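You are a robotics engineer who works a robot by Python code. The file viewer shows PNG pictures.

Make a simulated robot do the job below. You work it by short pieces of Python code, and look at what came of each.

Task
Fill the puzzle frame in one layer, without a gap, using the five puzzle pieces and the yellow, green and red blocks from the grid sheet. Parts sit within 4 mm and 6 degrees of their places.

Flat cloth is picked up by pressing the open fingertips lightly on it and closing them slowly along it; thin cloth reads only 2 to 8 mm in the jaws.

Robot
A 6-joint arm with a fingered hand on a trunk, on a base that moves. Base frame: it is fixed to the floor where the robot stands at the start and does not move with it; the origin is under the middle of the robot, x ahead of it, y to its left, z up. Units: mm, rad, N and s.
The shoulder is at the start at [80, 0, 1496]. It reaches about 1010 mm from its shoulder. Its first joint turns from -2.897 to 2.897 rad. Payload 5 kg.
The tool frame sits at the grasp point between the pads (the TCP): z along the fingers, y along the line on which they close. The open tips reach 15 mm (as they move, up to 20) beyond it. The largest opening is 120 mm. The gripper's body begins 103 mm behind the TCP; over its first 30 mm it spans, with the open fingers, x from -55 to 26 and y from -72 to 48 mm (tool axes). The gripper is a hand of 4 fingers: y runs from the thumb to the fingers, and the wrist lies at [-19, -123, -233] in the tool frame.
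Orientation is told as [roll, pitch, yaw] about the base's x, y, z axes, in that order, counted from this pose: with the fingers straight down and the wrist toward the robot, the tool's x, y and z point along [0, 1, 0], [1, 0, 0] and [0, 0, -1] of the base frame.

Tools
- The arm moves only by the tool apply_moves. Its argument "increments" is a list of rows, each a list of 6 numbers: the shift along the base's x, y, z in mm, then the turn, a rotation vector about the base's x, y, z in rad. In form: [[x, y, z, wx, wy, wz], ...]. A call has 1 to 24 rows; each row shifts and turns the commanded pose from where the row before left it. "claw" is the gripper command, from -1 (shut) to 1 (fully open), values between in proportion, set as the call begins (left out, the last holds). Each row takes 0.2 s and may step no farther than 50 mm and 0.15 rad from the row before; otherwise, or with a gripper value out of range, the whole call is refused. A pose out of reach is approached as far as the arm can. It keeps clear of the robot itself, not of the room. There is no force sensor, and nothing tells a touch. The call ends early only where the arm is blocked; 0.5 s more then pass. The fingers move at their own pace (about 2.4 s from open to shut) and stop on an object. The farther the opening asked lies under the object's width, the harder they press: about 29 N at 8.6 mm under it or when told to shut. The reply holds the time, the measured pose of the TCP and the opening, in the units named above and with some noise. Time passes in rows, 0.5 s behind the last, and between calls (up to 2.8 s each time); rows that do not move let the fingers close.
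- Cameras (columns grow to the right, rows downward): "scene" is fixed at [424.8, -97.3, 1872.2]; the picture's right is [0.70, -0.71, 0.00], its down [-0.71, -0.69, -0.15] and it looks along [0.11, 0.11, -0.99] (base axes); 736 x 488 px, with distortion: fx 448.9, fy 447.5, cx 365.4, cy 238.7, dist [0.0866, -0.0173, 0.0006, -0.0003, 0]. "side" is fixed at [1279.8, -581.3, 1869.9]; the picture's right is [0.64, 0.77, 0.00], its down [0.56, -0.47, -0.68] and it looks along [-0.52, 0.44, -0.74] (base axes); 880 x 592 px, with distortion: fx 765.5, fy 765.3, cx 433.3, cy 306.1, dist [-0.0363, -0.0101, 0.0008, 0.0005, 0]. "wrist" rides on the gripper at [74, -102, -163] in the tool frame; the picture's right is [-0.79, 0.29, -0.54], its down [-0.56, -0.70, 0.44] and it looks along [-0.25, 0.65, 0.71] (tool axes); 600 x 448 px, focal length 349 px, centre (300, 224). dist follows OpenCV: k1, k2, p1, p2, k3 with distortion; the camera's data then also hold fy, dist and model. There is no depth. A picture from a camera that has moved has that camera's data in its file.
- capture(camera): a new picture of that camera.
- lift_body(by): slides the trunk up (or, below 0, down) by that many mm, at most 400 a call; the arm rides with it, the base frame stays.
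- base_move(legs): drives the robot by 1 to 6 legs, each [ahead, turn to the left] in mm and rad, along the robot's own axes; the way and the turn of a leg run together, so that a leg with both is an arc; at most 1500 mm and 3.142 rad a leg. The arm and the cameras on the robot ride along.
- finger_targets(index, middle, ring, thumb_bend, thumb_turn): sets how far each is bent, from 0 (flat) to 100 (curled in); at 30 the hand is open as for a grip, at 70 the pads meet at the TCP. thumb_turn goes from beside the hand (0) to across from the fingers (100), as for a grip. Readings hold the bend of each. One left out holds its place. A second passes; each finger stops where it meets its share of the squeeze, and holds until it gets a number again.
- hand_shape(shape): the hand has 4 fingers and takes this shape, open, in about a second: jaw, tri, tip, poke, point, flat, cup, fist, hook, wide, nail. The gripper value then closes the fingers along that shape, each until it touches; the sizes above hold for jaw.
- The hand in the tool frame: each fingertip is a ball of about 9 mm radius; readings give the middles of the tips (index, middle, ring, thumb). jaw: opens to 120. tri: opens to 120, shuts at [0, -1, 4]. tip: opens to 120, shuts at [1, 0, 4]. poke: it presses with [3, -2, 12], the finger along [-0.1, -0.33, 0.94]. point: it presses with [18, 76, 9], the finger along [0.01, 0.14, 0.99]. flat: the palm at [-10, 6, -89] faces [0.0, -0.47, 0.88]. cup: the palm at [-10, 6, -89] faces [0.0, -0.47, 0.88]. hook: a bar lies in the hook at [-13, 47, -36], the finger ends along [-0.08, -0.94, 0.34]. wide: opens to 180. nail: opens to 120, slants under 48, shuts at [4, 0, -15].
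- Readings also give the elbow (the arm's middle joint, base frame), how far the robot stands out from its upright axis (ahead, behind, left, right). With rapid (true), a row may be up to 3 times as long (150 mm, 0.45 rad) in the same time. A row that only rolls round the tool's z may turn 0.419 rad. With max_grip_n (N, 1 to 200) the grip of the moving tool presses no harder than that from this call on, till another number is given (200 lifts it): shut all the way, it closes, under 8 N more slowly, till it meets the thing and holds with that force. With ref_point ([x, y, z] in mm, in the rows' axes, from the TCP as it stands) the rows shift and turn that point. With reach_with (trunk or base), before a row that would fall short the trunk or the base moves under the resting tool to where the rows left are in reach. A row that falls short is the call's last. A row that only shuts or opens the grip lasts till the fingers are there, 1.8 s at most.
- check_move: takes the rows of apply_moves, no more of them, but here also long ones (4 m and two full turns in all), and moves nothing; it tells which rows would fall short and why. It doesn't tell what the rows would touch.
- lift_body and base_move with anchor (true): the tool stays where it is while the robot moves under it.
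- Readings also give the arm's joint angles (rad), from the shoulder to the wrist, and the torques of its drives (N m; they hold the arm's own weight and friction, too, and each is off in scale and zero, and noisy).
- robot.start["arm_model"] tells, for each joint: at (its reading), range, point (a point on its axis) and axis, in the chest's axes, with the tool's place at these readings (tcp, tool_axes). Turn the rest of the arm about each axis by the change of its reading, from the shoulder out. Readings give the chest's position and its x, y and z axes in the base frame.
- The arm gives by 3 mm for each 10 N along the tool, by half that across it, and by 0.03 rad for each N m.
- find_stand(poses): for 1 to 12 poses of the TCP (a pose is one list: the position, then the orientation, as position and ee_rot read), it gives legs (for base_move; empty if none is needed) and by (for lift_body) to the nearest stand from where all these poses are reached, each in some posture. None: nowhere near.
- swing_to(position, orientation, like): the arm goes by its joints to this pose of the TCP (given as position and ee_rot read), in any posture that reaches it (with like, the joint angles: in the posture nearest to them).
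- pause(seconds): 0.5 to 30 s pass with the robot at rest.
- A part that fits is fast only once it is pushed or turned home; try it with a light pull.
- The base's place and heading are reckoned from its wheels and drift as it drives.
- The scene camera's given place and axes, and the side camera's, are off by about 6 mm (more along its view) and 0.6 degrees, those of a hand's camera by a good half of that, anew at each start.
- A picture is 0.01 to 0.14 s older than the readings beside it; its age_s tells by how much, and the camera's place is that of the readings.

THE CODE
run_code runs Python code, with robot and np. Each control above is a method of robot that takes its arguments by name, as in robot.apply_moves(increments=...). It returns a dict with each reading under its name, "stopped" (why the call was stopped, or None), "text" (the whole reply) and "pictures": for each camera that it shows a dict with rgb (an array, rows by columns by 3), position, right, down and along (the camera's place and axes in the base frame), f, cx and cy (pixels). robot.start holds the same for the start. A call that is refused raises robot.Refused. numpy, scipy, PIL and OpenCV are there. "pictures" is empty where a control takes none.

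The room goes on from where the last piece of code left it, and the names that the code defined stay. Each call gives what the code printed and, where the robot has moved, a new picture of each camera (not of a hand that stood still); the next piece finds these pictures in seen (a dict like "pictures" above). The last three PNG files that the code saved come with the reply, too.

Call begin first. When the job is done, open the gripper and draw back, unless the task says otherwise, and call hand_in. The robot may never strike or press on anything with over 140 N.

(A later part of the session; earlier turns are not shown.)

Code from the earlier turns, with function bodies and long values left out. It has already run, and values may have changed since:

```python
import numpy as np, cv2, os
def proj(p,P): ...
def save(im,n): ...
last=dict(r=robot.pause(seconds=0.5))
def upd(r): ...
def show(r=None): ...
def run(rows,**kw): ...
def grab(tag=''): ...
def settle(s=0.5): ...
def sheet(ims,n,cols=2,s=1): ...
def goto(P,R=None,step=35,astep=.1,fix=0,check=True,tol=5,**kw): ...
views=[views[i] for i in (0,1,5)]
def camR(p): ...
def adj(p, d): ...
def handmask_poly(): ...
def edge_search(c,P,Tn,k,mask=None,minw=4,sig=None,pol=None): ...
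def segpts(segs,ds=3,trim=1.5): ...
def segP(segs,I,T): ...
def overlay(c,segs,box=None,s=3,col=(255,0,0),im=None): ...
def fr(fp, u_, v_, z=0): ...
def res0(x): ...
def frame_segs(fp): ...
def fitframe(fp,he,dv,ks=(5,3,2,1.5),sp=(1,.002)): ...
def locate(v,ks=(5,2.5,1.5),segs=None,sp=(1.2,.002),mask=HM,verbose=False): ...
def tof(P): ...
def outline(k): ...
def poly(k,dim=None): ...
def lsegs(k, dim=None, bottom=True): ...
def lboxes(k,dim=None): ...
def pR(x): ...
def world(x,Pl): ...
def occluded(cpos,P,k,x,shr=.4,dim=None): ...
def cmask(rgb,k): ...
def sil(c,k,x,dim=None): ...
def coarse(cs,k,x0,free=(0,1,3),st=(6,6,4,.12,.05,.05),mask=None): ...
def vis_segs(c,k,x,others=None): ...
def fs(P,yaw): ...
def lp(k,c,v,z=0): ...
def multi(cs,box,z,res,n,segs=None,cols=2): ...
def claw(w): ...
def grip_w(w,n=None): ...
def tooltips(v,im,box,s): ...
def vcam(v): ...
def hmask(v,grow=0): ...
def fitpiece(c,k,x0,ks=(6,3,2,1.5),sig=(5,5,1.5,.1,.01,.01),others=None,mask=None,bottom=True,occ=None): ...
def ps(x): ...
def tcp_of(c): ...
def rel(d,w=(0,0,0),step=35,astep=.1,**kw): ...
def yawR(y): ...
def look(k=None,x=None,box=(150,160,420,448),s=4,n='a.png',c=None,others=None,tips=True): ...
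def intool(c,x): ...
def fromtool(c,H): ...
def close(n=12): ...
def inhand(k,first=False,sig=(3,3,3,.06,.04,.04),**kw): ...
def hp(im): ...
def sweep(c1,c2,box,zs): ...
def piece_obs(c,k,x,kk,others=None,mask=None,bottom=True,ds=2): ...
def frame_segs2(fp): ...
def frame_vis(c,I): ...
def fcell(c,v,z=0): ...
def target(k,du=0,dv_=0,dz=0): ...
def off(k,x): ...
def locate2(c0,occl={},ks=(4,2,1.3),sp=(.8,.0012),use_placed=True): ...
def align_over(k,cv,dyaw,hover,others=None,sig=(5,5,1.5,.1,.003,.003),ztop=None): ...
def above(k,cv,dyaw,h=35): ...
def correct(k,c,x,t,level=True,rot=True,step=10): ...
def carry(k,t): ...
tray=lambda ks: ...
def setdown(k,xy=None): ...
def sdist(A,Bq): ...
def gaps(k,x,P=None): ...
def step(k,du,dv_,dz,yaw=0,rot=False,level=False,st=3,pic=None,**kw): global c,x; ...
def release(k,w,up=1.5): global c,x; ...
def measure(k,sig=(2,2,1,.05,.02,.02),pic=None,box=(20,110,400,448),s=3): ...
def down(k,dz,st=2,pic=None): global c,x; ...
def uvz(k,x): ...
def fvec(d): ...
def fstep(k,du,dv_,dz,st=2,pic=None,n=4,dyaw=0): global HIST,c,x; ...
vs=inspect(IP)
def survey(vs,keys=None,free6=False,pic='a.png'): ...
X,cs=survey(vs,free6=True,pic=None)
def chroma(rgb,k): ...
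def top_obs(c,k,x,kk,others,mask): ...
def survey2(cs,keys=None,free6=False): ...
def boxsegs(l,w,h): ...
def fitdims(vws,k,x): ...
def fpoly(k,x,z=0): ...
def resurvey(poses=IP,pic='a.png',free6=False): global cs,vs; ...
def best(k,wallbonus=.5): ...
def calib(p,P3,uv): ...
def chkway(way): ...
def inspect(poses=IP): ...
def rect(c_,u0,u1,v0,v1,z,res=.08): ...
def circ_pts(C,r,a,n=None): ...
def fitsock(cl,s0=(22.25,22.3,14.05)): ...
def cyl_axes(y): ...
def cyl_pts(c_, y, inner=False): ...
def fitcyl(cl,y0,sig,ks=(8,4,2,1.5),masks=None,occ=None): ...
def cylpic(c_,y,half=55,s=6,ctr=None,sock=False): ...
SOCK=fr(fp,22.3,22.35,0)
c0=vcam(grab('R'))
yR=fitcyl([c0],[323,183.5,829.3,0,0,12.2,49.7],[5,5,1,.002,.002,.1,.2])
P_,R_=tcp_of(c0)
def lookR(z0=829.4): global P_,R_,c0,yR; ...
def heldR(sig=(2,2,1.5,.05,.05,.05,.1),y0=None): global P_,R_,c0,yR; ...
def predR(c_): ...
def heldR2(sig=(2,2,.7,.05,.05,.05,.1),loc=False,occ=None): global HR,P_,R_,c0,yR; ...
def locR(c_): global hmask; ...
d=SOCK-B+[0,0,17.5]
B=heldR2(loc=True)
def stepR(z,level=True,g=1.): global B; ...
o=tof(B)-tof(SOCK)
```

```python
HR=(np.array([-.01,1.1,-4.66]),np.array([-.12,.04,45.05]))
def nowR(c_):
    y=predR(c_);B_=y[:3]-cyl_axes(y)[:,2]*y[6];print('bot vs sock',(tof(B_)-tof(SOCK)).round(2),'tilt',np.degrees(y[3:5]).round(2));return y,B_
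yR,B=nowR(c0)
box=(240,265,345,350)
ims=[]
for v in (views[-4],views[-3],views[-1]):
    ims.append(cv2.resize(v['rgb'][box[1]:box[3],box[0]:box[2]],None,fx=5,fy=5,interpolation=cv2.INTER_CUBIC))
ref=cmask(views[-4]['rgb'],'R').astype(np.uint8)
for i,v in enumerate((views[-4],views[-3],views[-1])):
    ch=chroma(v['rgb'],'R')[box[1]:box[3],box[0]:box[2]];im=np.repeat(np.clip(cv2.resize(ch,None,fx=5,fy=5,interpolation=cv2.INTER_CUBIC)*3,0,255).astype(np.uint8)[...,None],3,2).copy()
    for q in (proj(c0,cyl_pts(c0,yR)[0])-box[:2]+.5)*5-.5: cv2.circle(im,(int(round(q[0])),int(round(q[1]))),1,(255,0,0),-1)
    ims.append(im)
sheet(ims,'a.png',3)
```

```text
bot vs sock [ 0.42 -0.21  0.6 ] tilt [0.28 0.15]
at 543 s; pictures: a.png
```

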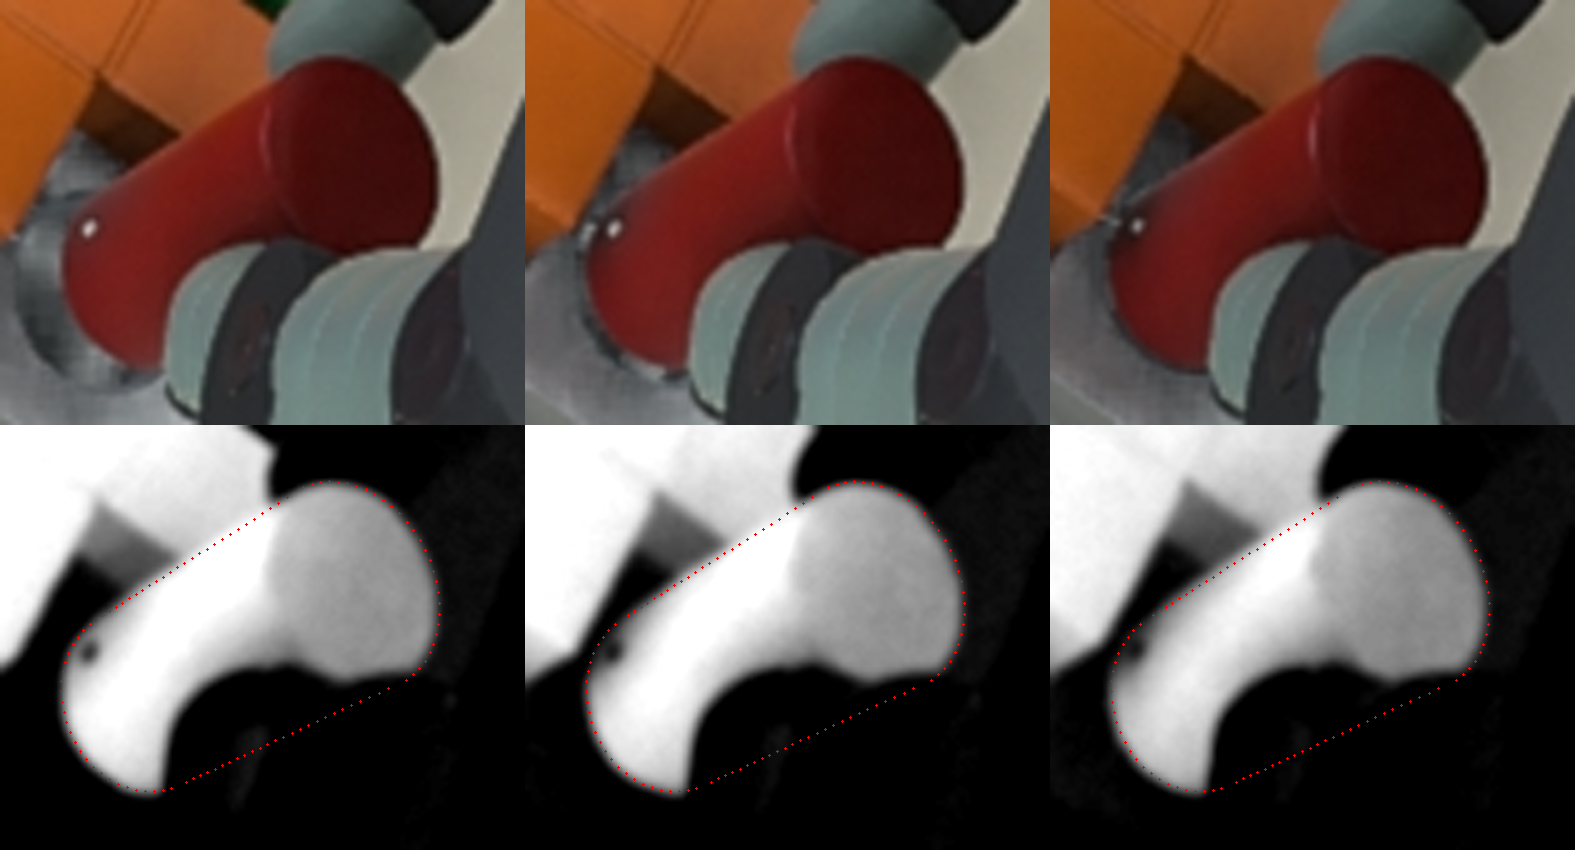

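```python
def downR(d):
    global c0,yR,B,P_,R_
    rel(fvec(d),step=1.5);settle();c0=locR(vcam(grab('R')));P_,R_=tcp_of(c0);yR,B=nowR(c0)
    y=fitcyl([c0],yR,(2,2,2,.03,.03,.02,.02),ks=(3,2,1.5),occ=lambda c_,P:P[:,2]<SOCK[2]+8)
    print('   top in tool',(R_.T@(y[:3]-P_)).round(2),'px shift',(proj(c0,y[:3])-proj(c0,yR[:3])).round(2),'tilt',np.degrees(y[3:5]).round(2),'tips',last['r']['fingertips'][0],last['r']['fingertips'][3])
downR([-.5,.15,-3.5])
save(cylpic(c0,yR,60,7,sock=True,ctr=(275,315)),'a.png');show()
```

```text
frame (181, 958, 0.1) [ 1.3 -1.2  0.1] bot vs sock [ 0.38 -0.25 -1.25] tilt [0.31 0.18]
   top in tool [ 0.11  1.12 -4.66] px shift [[-0.15 -0.13]] tilt [ 1.15 -0.49] tips [1.1, 17.8, 4.4] [0.6, -20.2, 2.8]
t 544.0 P [421.9, 229.2, 843.1] rot [  0.11  -1.15 -15.01] w 19.5 q [-1.194, -0.29, 0.0, 2.049, -0.661, -1.648, 1.365] elb [169.1, -73.5, 1048.8] chest [116.3, -0.3, 1447.5]
at 544 s; pictures: scene, wrist, side, a.png
```

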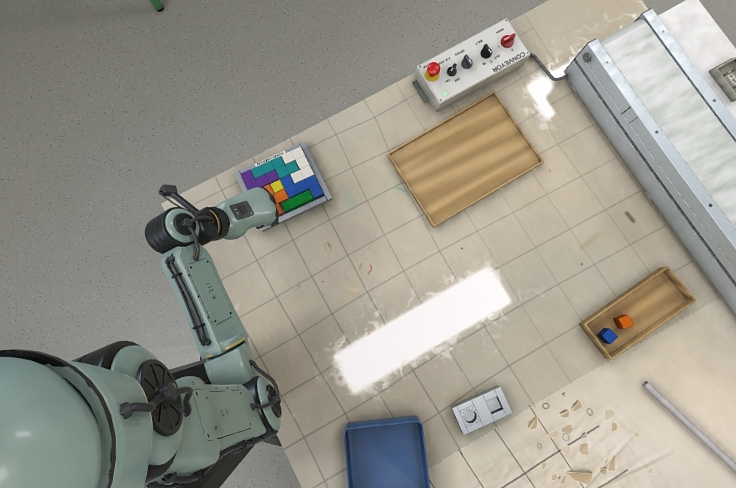

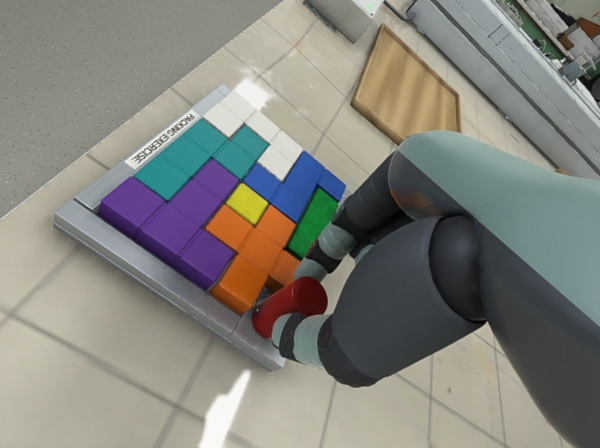

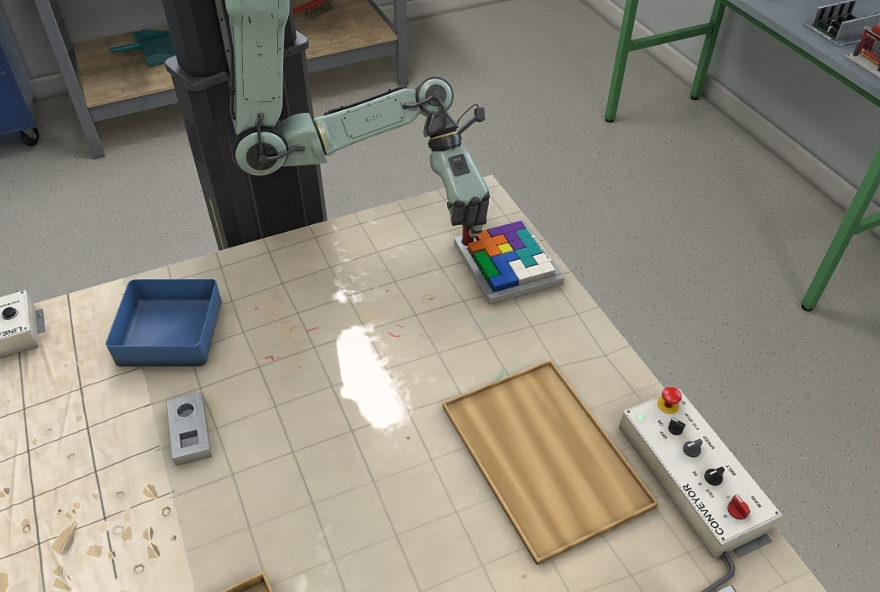

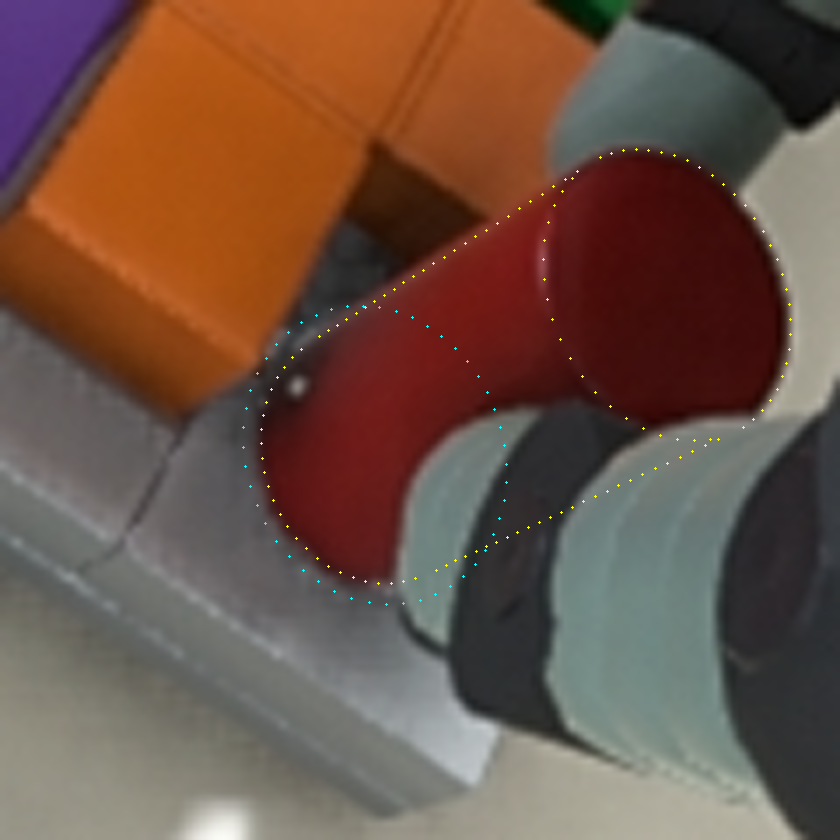

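```python
downR([-.3,.2,-4])
save(cylpic(c0,yR,60,7,sock=True,ctr=(275,315)),'a.png');show()
```

```text
frame (179, 937, 0.11) [ 0.7 -1.  -0.3] bot vs sock [ 0.59 -0.13 -6.35] tilt [0.16 0.12]
   top in tool [ 0.32  1.08 -4.92] px shift [[-0.2  -0.39]] tilt [ 0.9  -0.22] tips [0.6, 19.8, 5.3] [0.6, -20.5, 3.0]
t 545.4 P [422.2, 228.5, 838.4] rot [  0.11  -1.15 -15.01] w 19.6 q [-1.194, -0.29, 0.0, 2.035, -0.661, -1.635, 1.374] elb [169.1, -73.5, 1048.8] chest [116.3, -0.3, 1447.5]
at 545 s; pictures: scene, wrist, side, a.png
```

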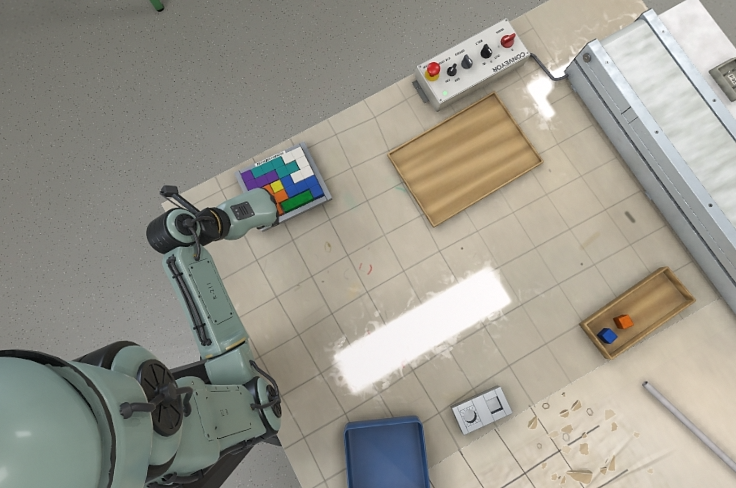

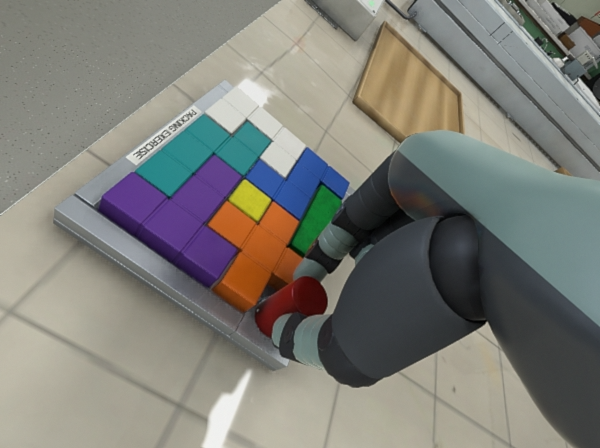

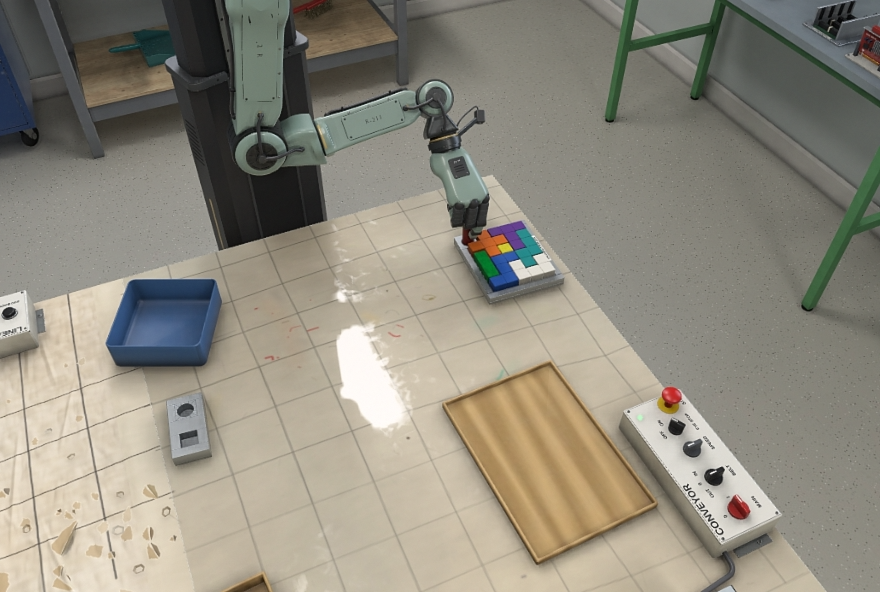

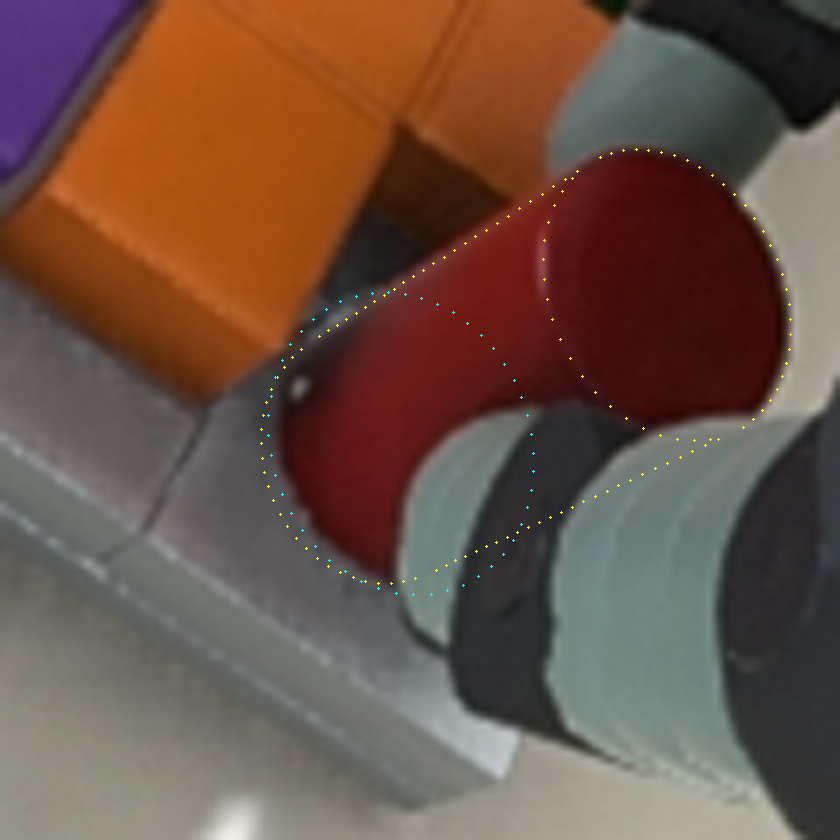

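```python
downR([-.4,.1,-3.5])
downR([0,0,-1.8])
save(cylpic(c0,yR,60,7,sock=True,ctr=(275,315)),'a.png');show()
```

```text
frame (179, 941, 0.11) [ 0.9 -0.9 -0.1] bot vs sock [ 0.17  0.4  -9.39] tilt [0.21 0.12]
   top in tool [ 0.25  0.8  -5.34] px shift [[ 0.17 -0.15]] tilt [ 0.86 -0.03] tips [1.0, 18.2, 4.6] [-0.2, -19.4, 2.5]
  frame (179, 932, 0.1) [-0.  -1.5 -0.1] bot vs sock [  0.17   0.52 -11.99] tilt [0.18 0.13]
   top in tool [ 0.08  0.85 -5.43] px shift [[ 0.52 -0.11]] tilt [ 0.87 -0.06] tips [1.0, 18.2, 4.6] [-0.2, -19.4, 2.5]
t 547.9 P [423.0, 230.1, 831.5] rot [  0.11  -1.15 -15.01] w 20.1 q [-1.197, -0.29, 0.0, 2.018, -0.661, -1.623, 1.388] elb [169.1, -73.5, 1048.8] chest [116.4, -0.4, 1447.5]
at 548 s; pictures: scene, wrist, side, a.png
```

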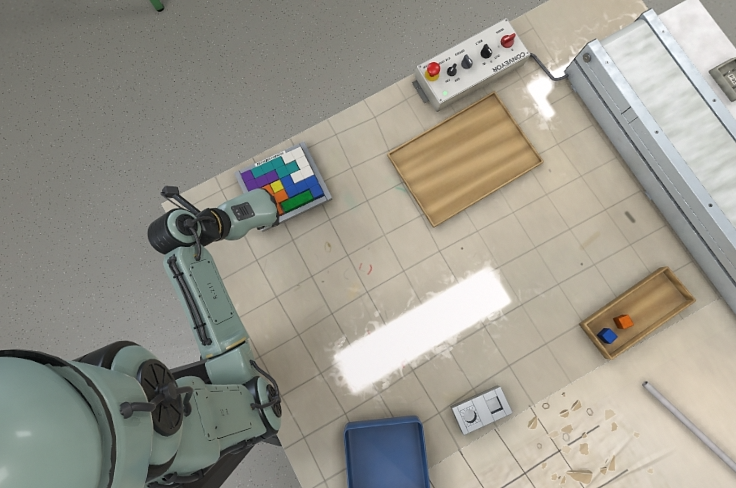

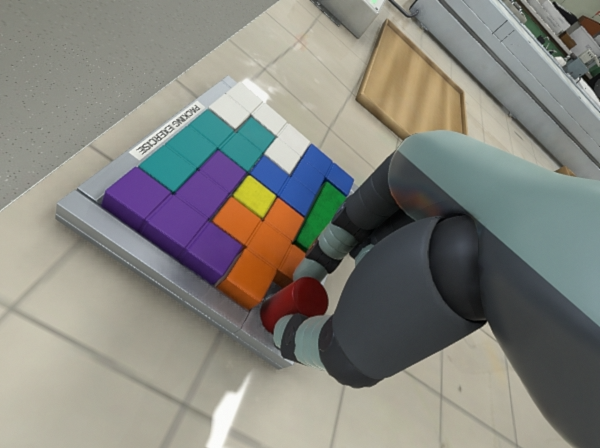

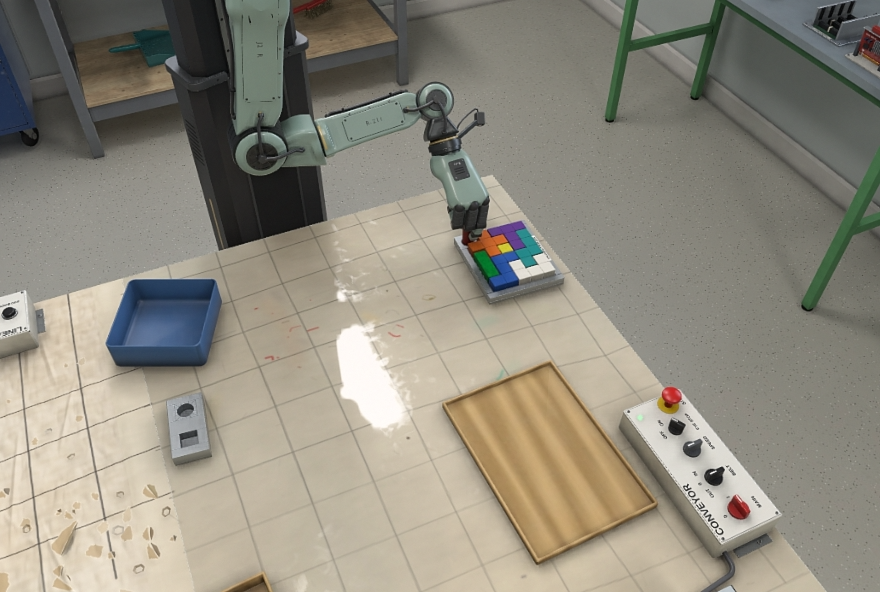

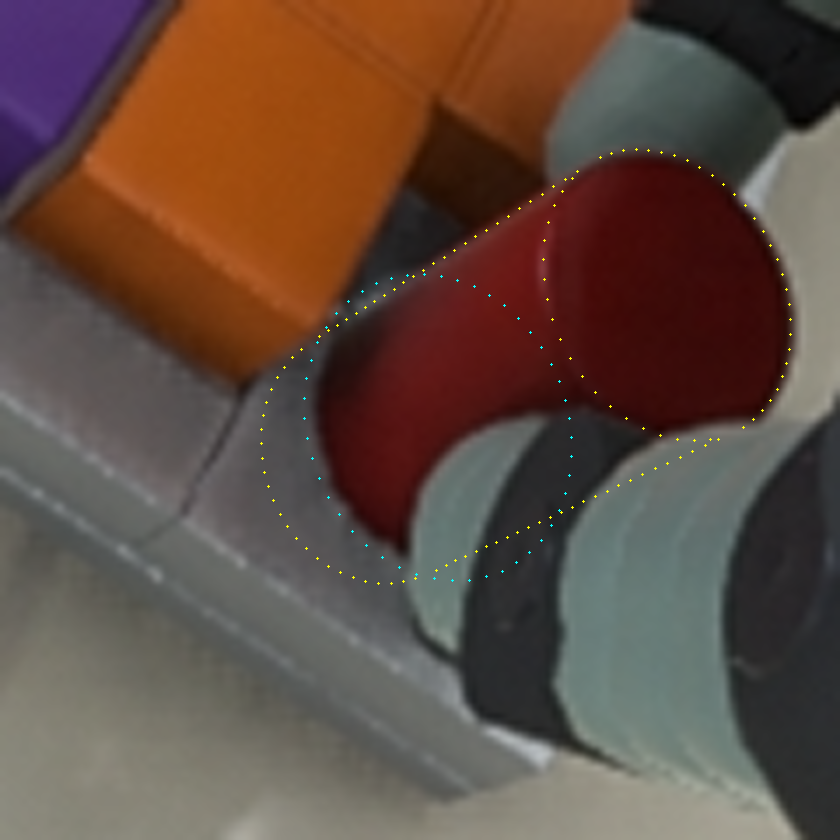

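```python
run([[0.]*6]*3,max_grip_n=2);grip_w(36);grip_w(46,12)
c0=locR(vcam(grab('R')))
y=fitcyl([c0],np.r_[SOCK[:2],SOCK[2]+38.6,0,0,12.17,49.72],(2,2,2,.02,.02,.02,.02),ks=(3,2,1.5),occ=lambda c_,P:P[:,2]<SOCK[2]+3)
print((tof(y[:3])-tof(SOCK)).round(2),np.degrees(y[3:5]).round(2),fitcyl.info)
rel([0,0,24],step=4);rel([0,0,30],step=15);settle()
save(cylpic(c0,y,60,7,sock=True,ctr=(275,315)),'a.png');show()
```

```text
frame (169, 923, 0.11) [-0.1 -1.5 -0.2] [-0.45  0.63 39.38] [ 0.63 -0.75] ([[25, 0, 18]], 0.1)
t 555.6 P [420.7, 230.4, 884.9] rot [  0.11  -1.15 -15.01] w 45.7 q [-1.201, -0.274, 0.0, 2.162, -0.672, -1.752, 1.29] elb [170.3, -67.6, 1048.3] chest [116.3, -0.4, 1447.5]
at 556 s; pictures: scene, wrist, side, a.png
```

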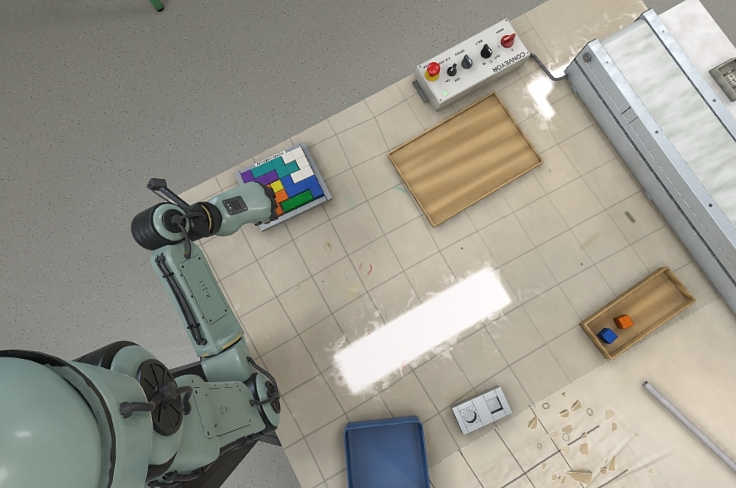

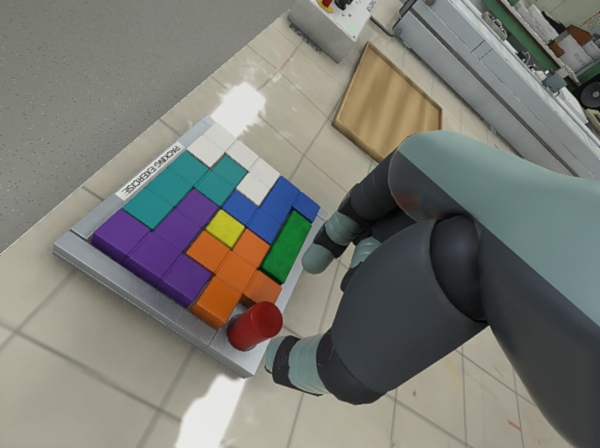

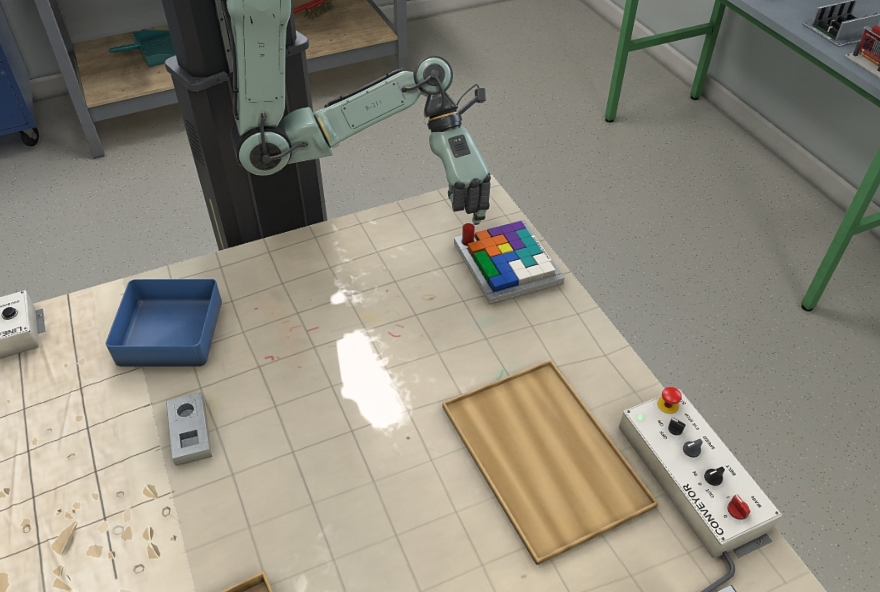

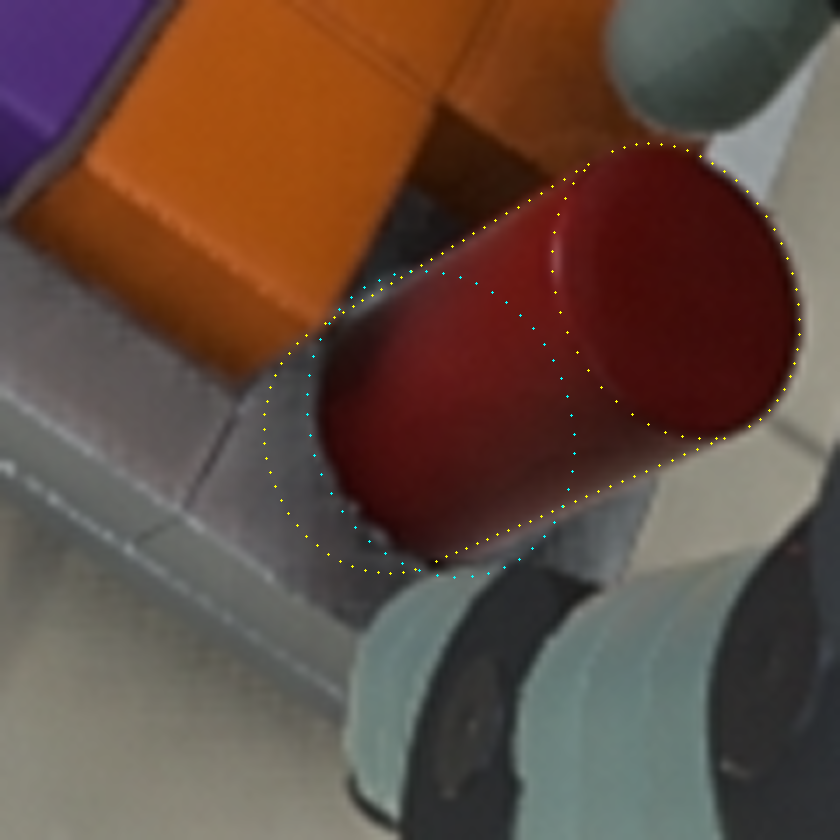

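```python
rel([20,0,8]);
resurvey((([470,200,892],-25),([550,215,892],25),([560,200,885],70),([545,235,885],60)),free6=True)
y=fitcyl(cs,np.r_[SOCK[:2],SOCK[2]+38.6,0,0,12.17,49.72],(2,2,2,.02,.02,.02,.02),ks=(3,2,1.5),occ=lambda c_,P:P[:,2]<SOCK[2]+3)
print('R top vs socket',(tof(y[:3])-tof(SOCK)).round(2),'tilt',np.degrees(y[3:5]).round(2),fitcyl.info)
sheet(vs,'b.png');show()
```

```text
cam corr [[1.0, -0.1, -0.1], [0.4, -0.4, 0.1], [0.4, -0.4, 0.8], [0.2, 0.0, -0.5]]
T du -0.50 dv -0.27 dz -0.79 yaw 0.14 tilt 0.10 0.35 bias -0.19 med 0.22 n 657
N du -0.85 dv -0.37 dz -0.22 yaw 0.12 tilt -1.21 0.01 bias -0.17 med 0.23 n 712
U du 0.09 dv 0.30 dz 0.01 yaw -0.24 tilt -0.13 0.37 bias -0.19 med 0.10 n 671
G du 1.52 dv -1.05 dz -2.01 yaw 0.03 tilt 2.12 0.98 bias -0.79 med 0.23 n 464
Z du -0.21 dv 0.08 dz -0.20 yaw 0.48 tilt 0.25 0.06 bias -0.42 med 0.18 n 651
X du -0.55 dv -0.69 dz 0.02 yaw 0.06 tilt 0.10 -0.03 bias -0.39 med 0.15 n 625
Y du -0.31 dv -0.59 dz -0.22 yaw 0.89 tilt 0.18 -0.11 bias -0.51 med 0.12 n 192

T du -0.53 dv -0.54 dz -0.10 yaw 0.14 tilt 0.00 0.00 bias -0.10 med 0.32 n 657
N du -0.86 dv -0.43 dz -0.10 yaw 0.28 tilt 0.00 0.00 bias -0.04 med 0.27 n 712
U du 0.13 dv 0.34 dz -0.10 yaw -0.23 tilt 0.00 0.00 bias -0.15 med 0.10 n 670
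G du 0.96 dv -1.20 dz -0.10 yaw -0.07 tilt 0.00 0.00 bias -0.46 med 0.48 n 464
Z du -0.25 dv 0.07 dz -0.10 yaw 0.40 tilt 0.00 0.00 bias -0.42 med 0.17 n 651
X du -0.54 dv -0.66 dz -0.10 yaw 0.06 tilt 0.00 0.00 bias -0.41 med 0.15 n 625
Y du -0.33 dv -0.62 dz -0.10 yaw 0.88 tilt 0.00 0.00 bias -0.51 med 0.12 n 192
T {'c0': 0.61, 'r0': 1.63, 'N': 1.15, 'Z': 1.95, 'X': 1.37, 'Y': 1.51}
N {'r0': 1.4, 'T': 1.15, 'U': 0.74, 'Z': 1.22, 'Y': 1.98}
U {'c5': 0.93, 'r0': 0.62, 'N': 0.74, 'Z': 1.41}
G {'r4': 0.03, 'Z': 1.88, 'X': 2.21}
Z {'c5': 1.2, 'r4': 1.24, 'T': 1.95, 'N': 1.22, 'U': 1.41, 'G': 1.88, 'X': 1.72, 'Y': 1.29}
X {'c0': 0.68, 'r4': 0.39, 'blk': 0.43, 'T': 1.37, 'G': 2.21, 'Z': 1.72, 'Y': 1.33}
Y {'T': 1.51, 'N': 1.98, 'Z': 1.29, 'X': 1.33}
R top vs socket [-0.53  0.38 39.21] tilt [ 0.14 -0.17] ([[30, 0, 27], [2, 0, 19], [30, 0, 24], [27, 0, 33]], 0.19)
t 564.3 P [544.1, 234.6, 884.8] rot [-0.06  0.11 60.1 ] w 45.7 q [-0.379, -0.113, 0.0, 2.026, 0.389, -1.395, -0.639] elb [192.4, 0.6, 1036.6] chest [116.4, -0.3, 1447.5]
at 564 s; pictures: scene, wrist, side, a.png, b.png
```

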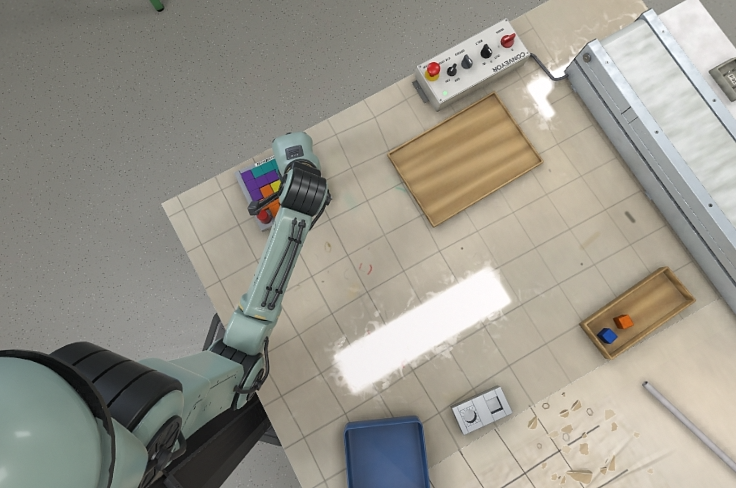

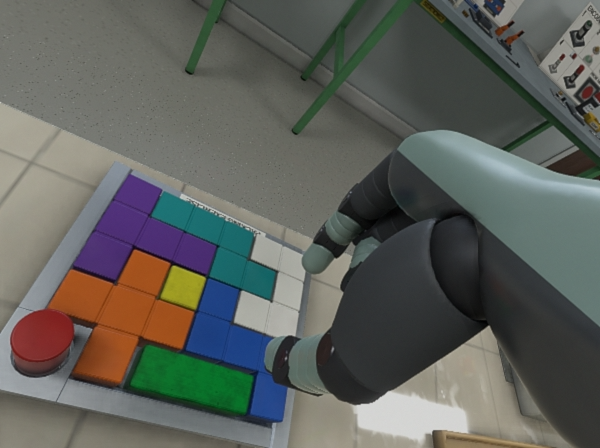

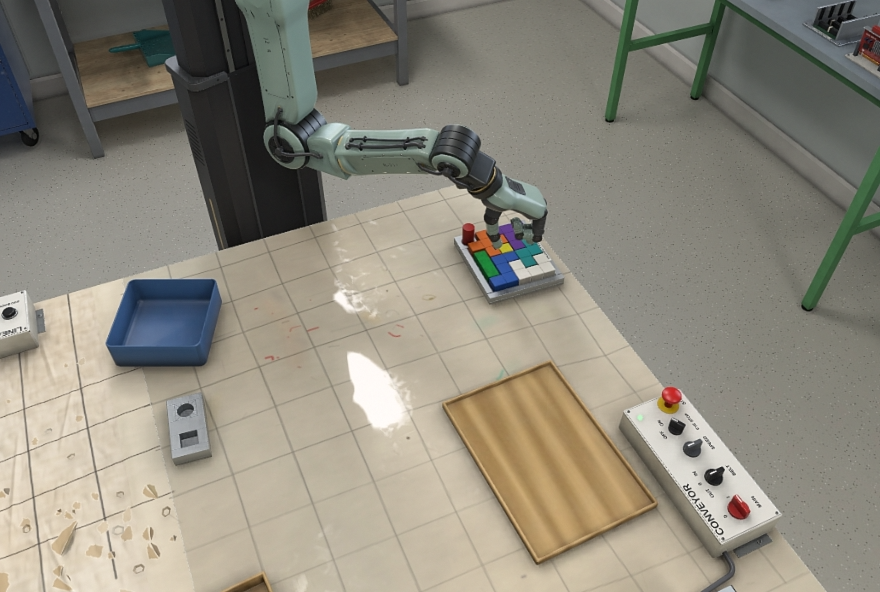

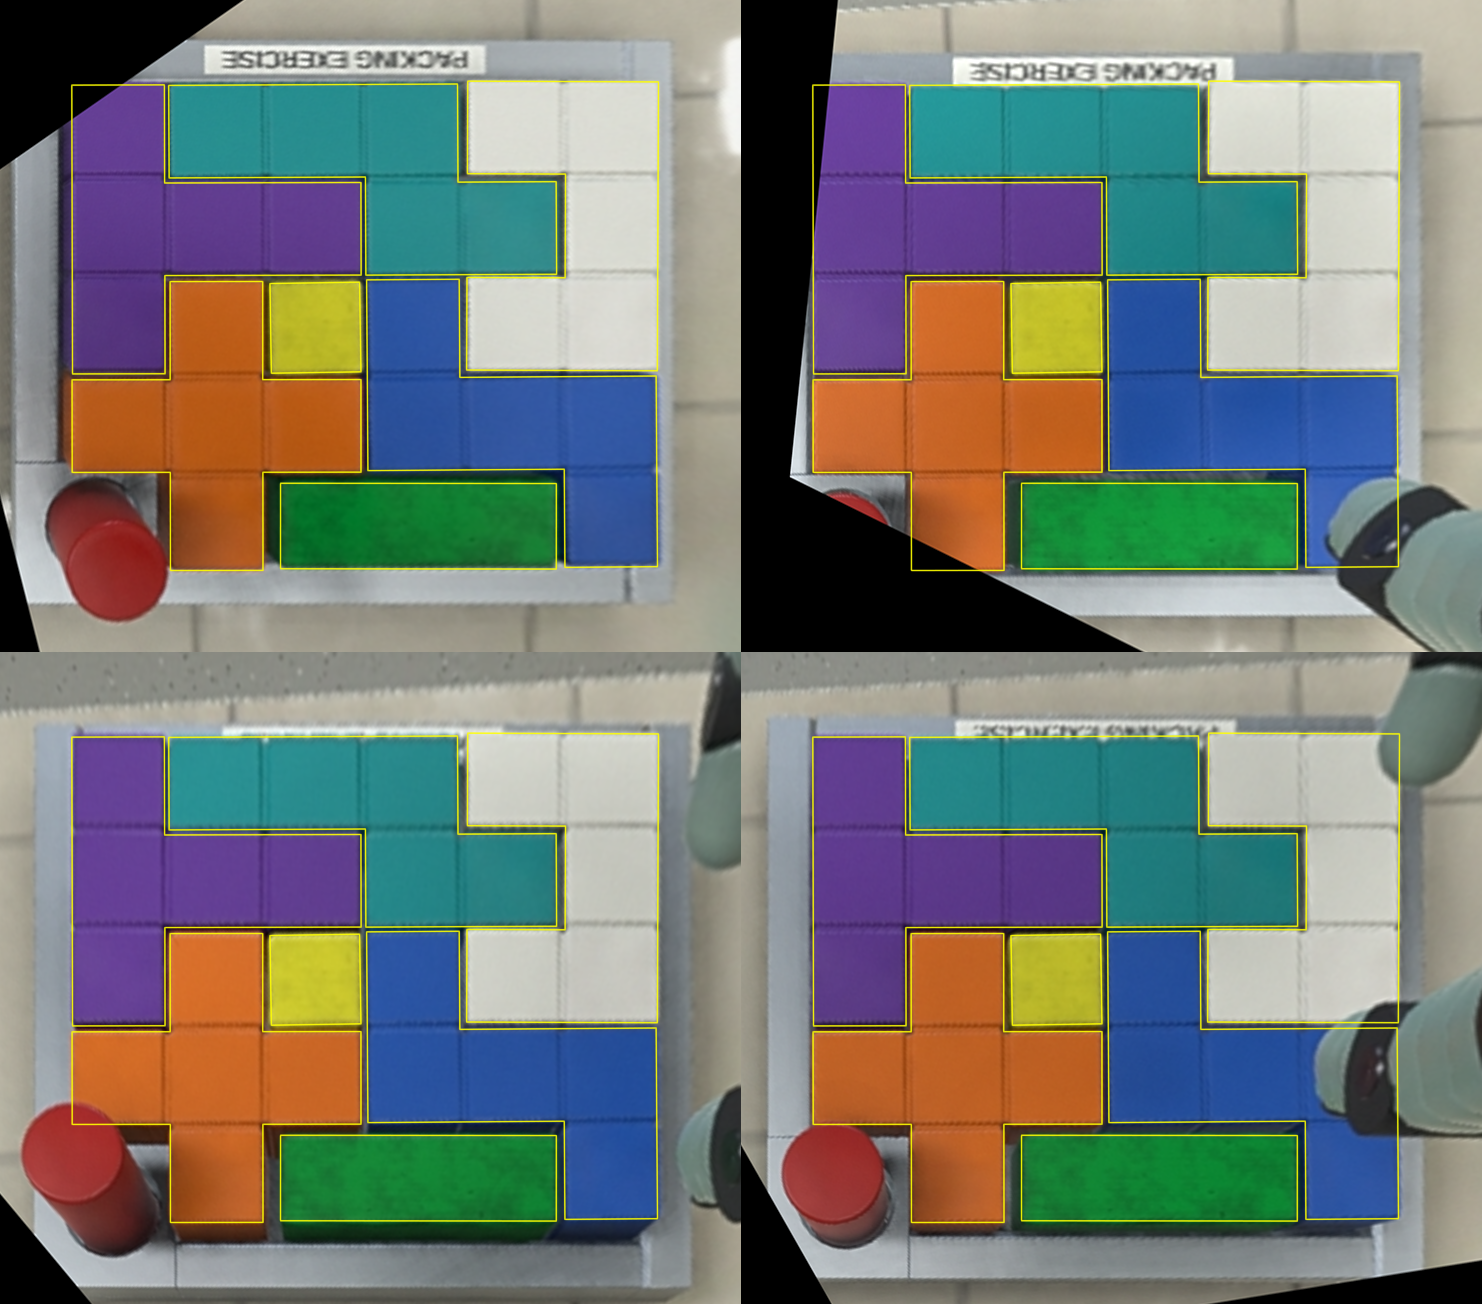

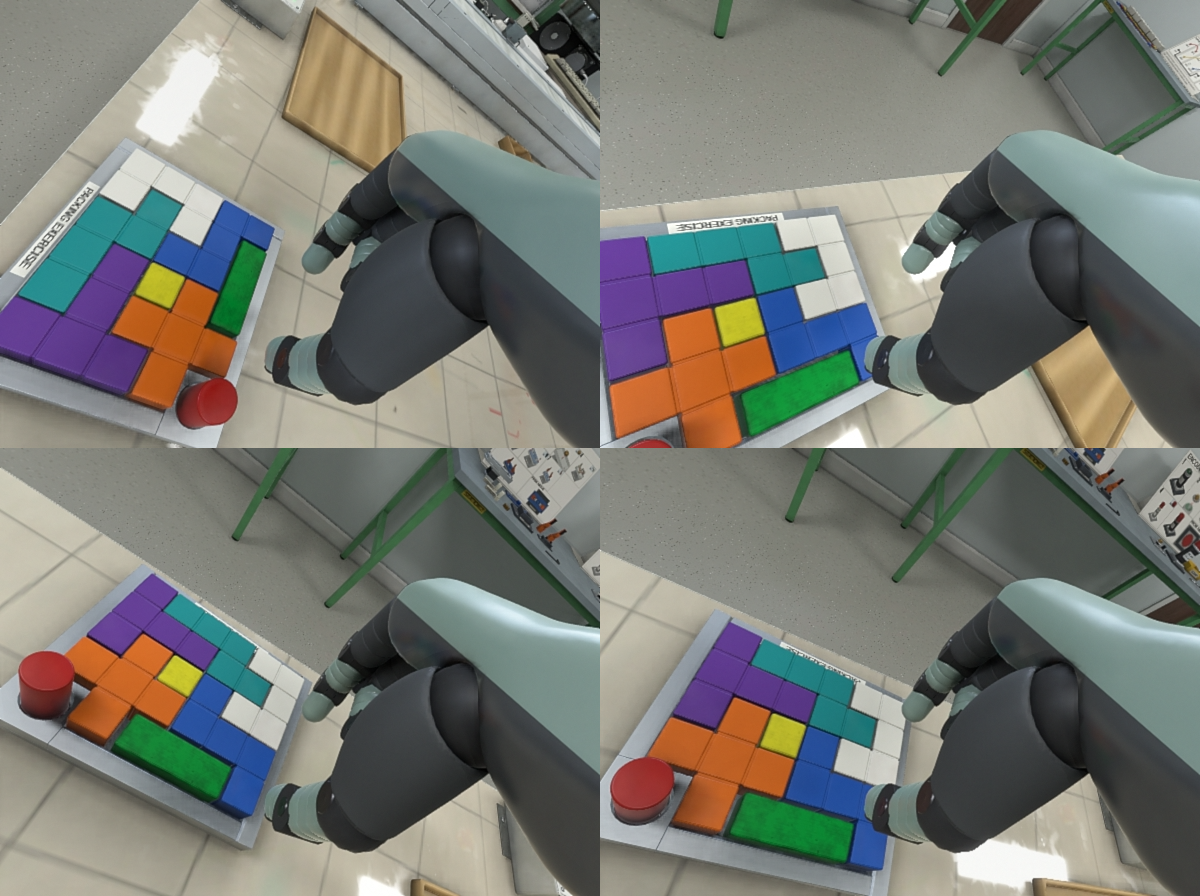

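```python
upd(robot.lift_body(by=90))
goto([600,120,990],45);goto([620,0,1000],30)
run([[0.]*6],claw=1,max_grip_n=200);settle(2);show()
s=robot.capture(camera='scene')['pictures']['scene'];d=robot.capture(camera='side')['pictures']['side']
a=cv2.resize(s['rgb'][130:250,220:350],(780,720),interpolation=cv2.INTER_CUBIC);b=cv2.resize(d['rgb'][200:320,445:575],(780,720),interpolation=cv2.INTER_CUBIC)
sheet([a,b],'a.png')
s0=robot.start['pictures']
sheet([cv2.resize(s0['scene']['rgb'],(880,592)),s0['side']['rgb']],'b.png')
```

```text
t 575.8 P [620.4, 0.7, 1000.8] rot [ 0.23  0.29 29.68] w 114.6 q [0.229, -0.07, 0.0, 2.061, 0.422, -1.501, -0.67] elb [206.8, -1.6, 1131.7] chest [117.4, -1.0, 1541.0]
at 576 s; pictures: scene, wrist, side, a.png, b.png
```

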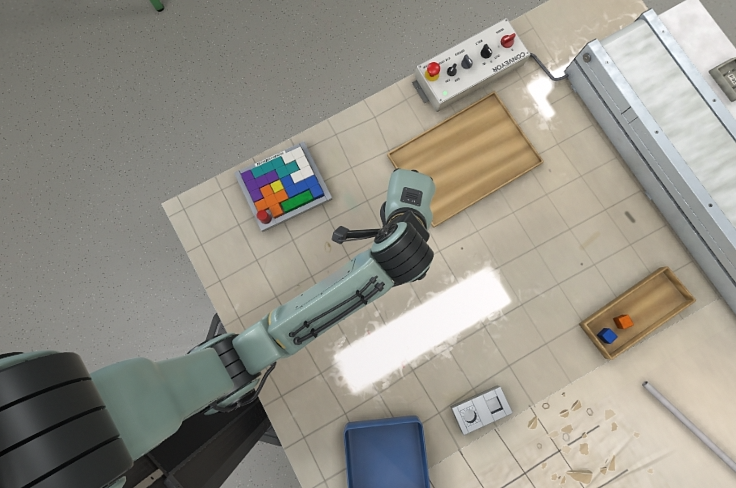

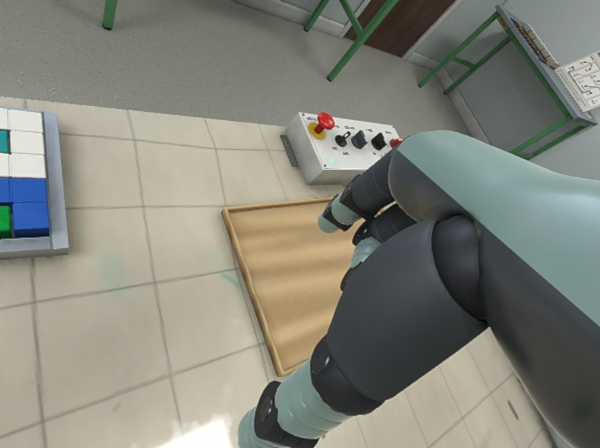

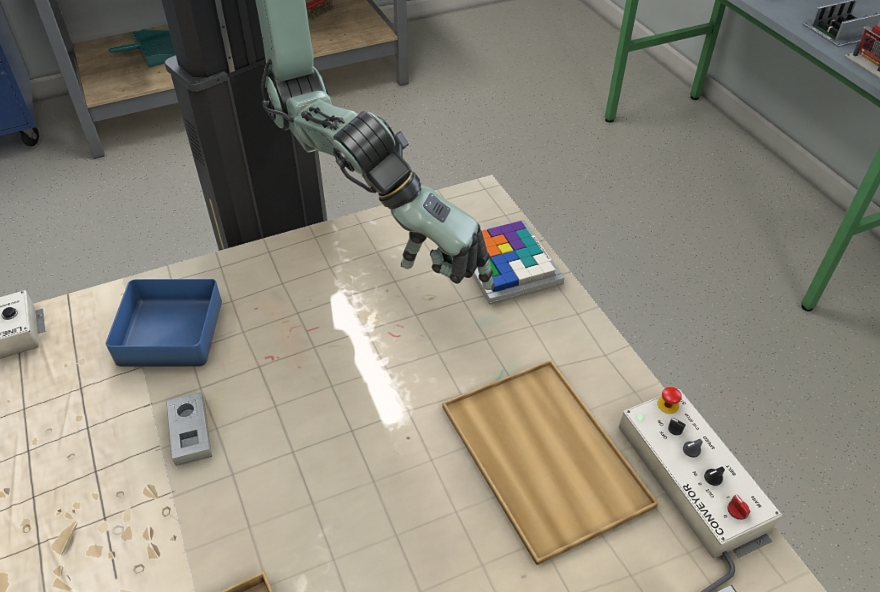

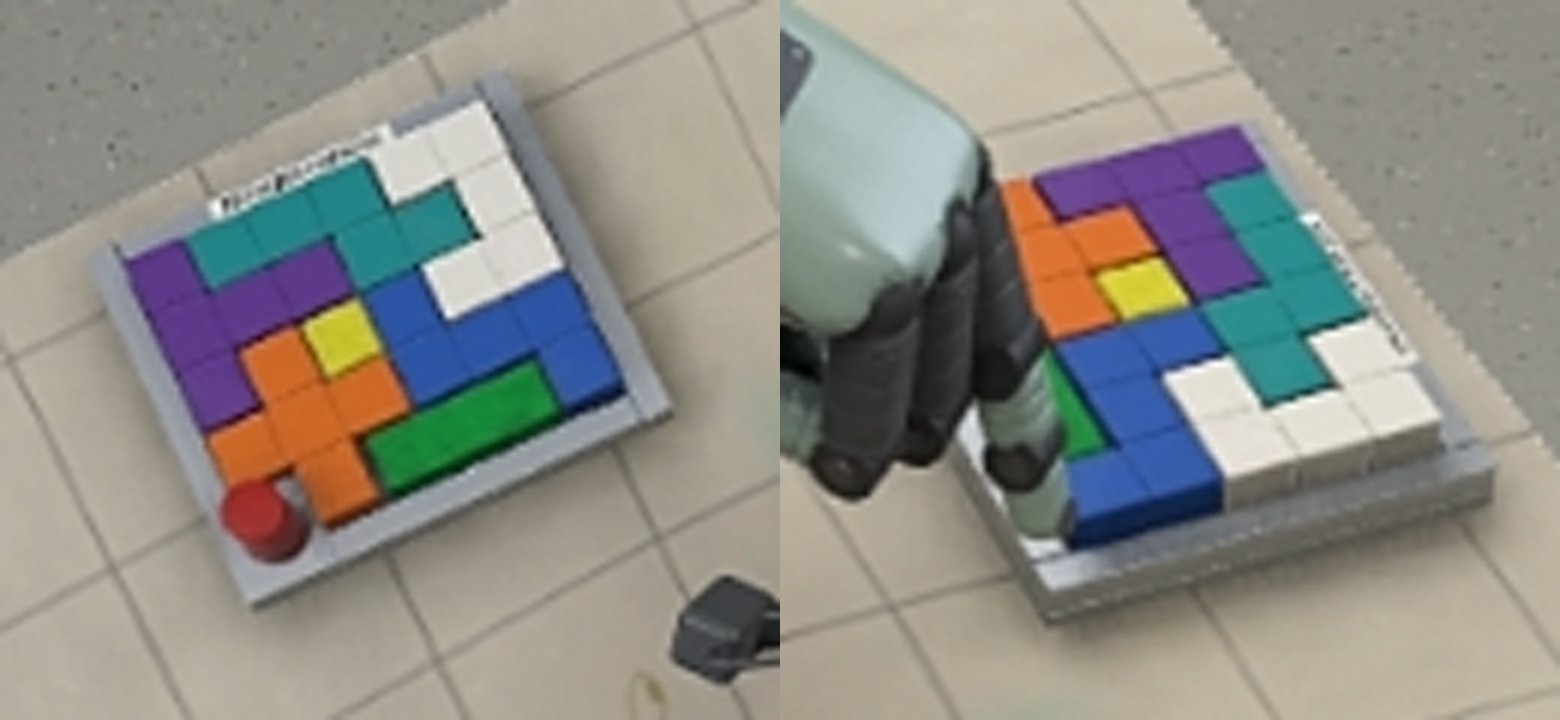

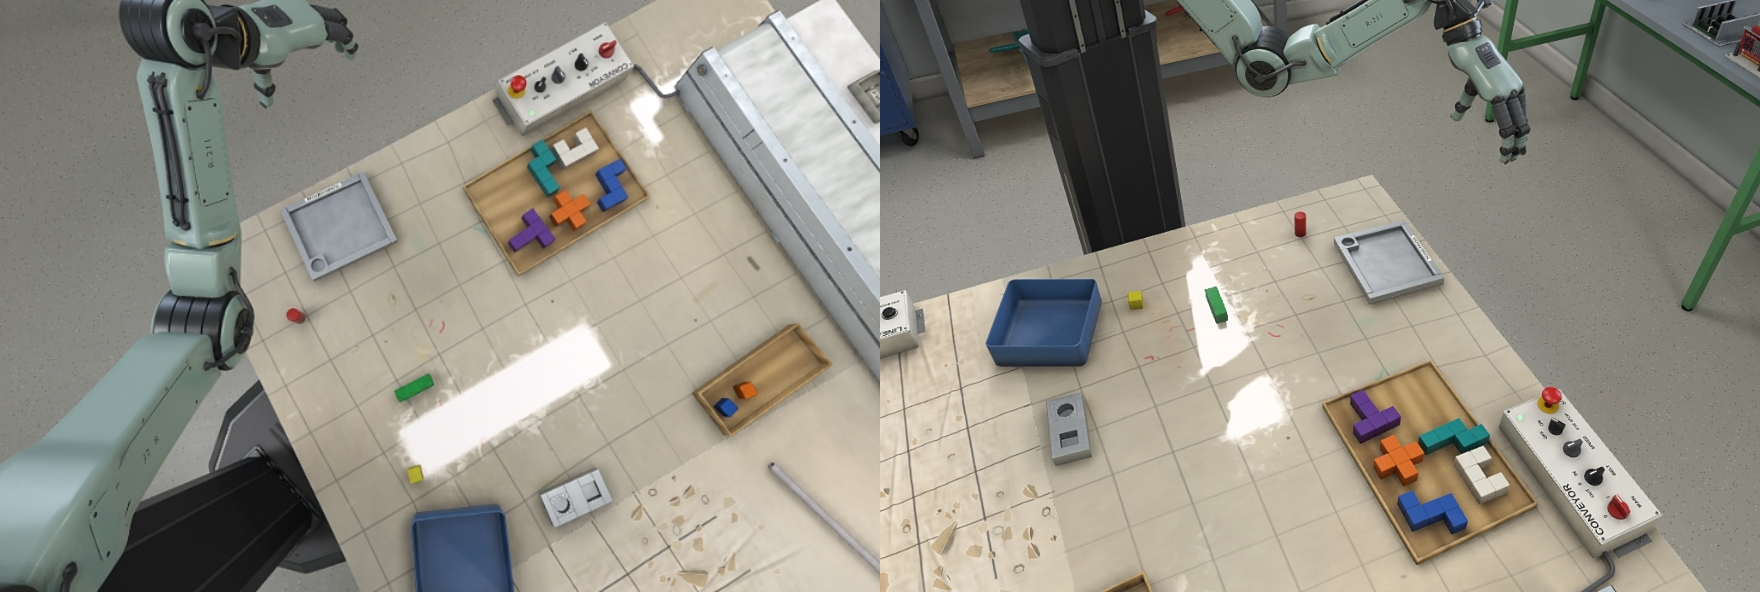

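Request:
hand_in()

```text
Handed in.
```

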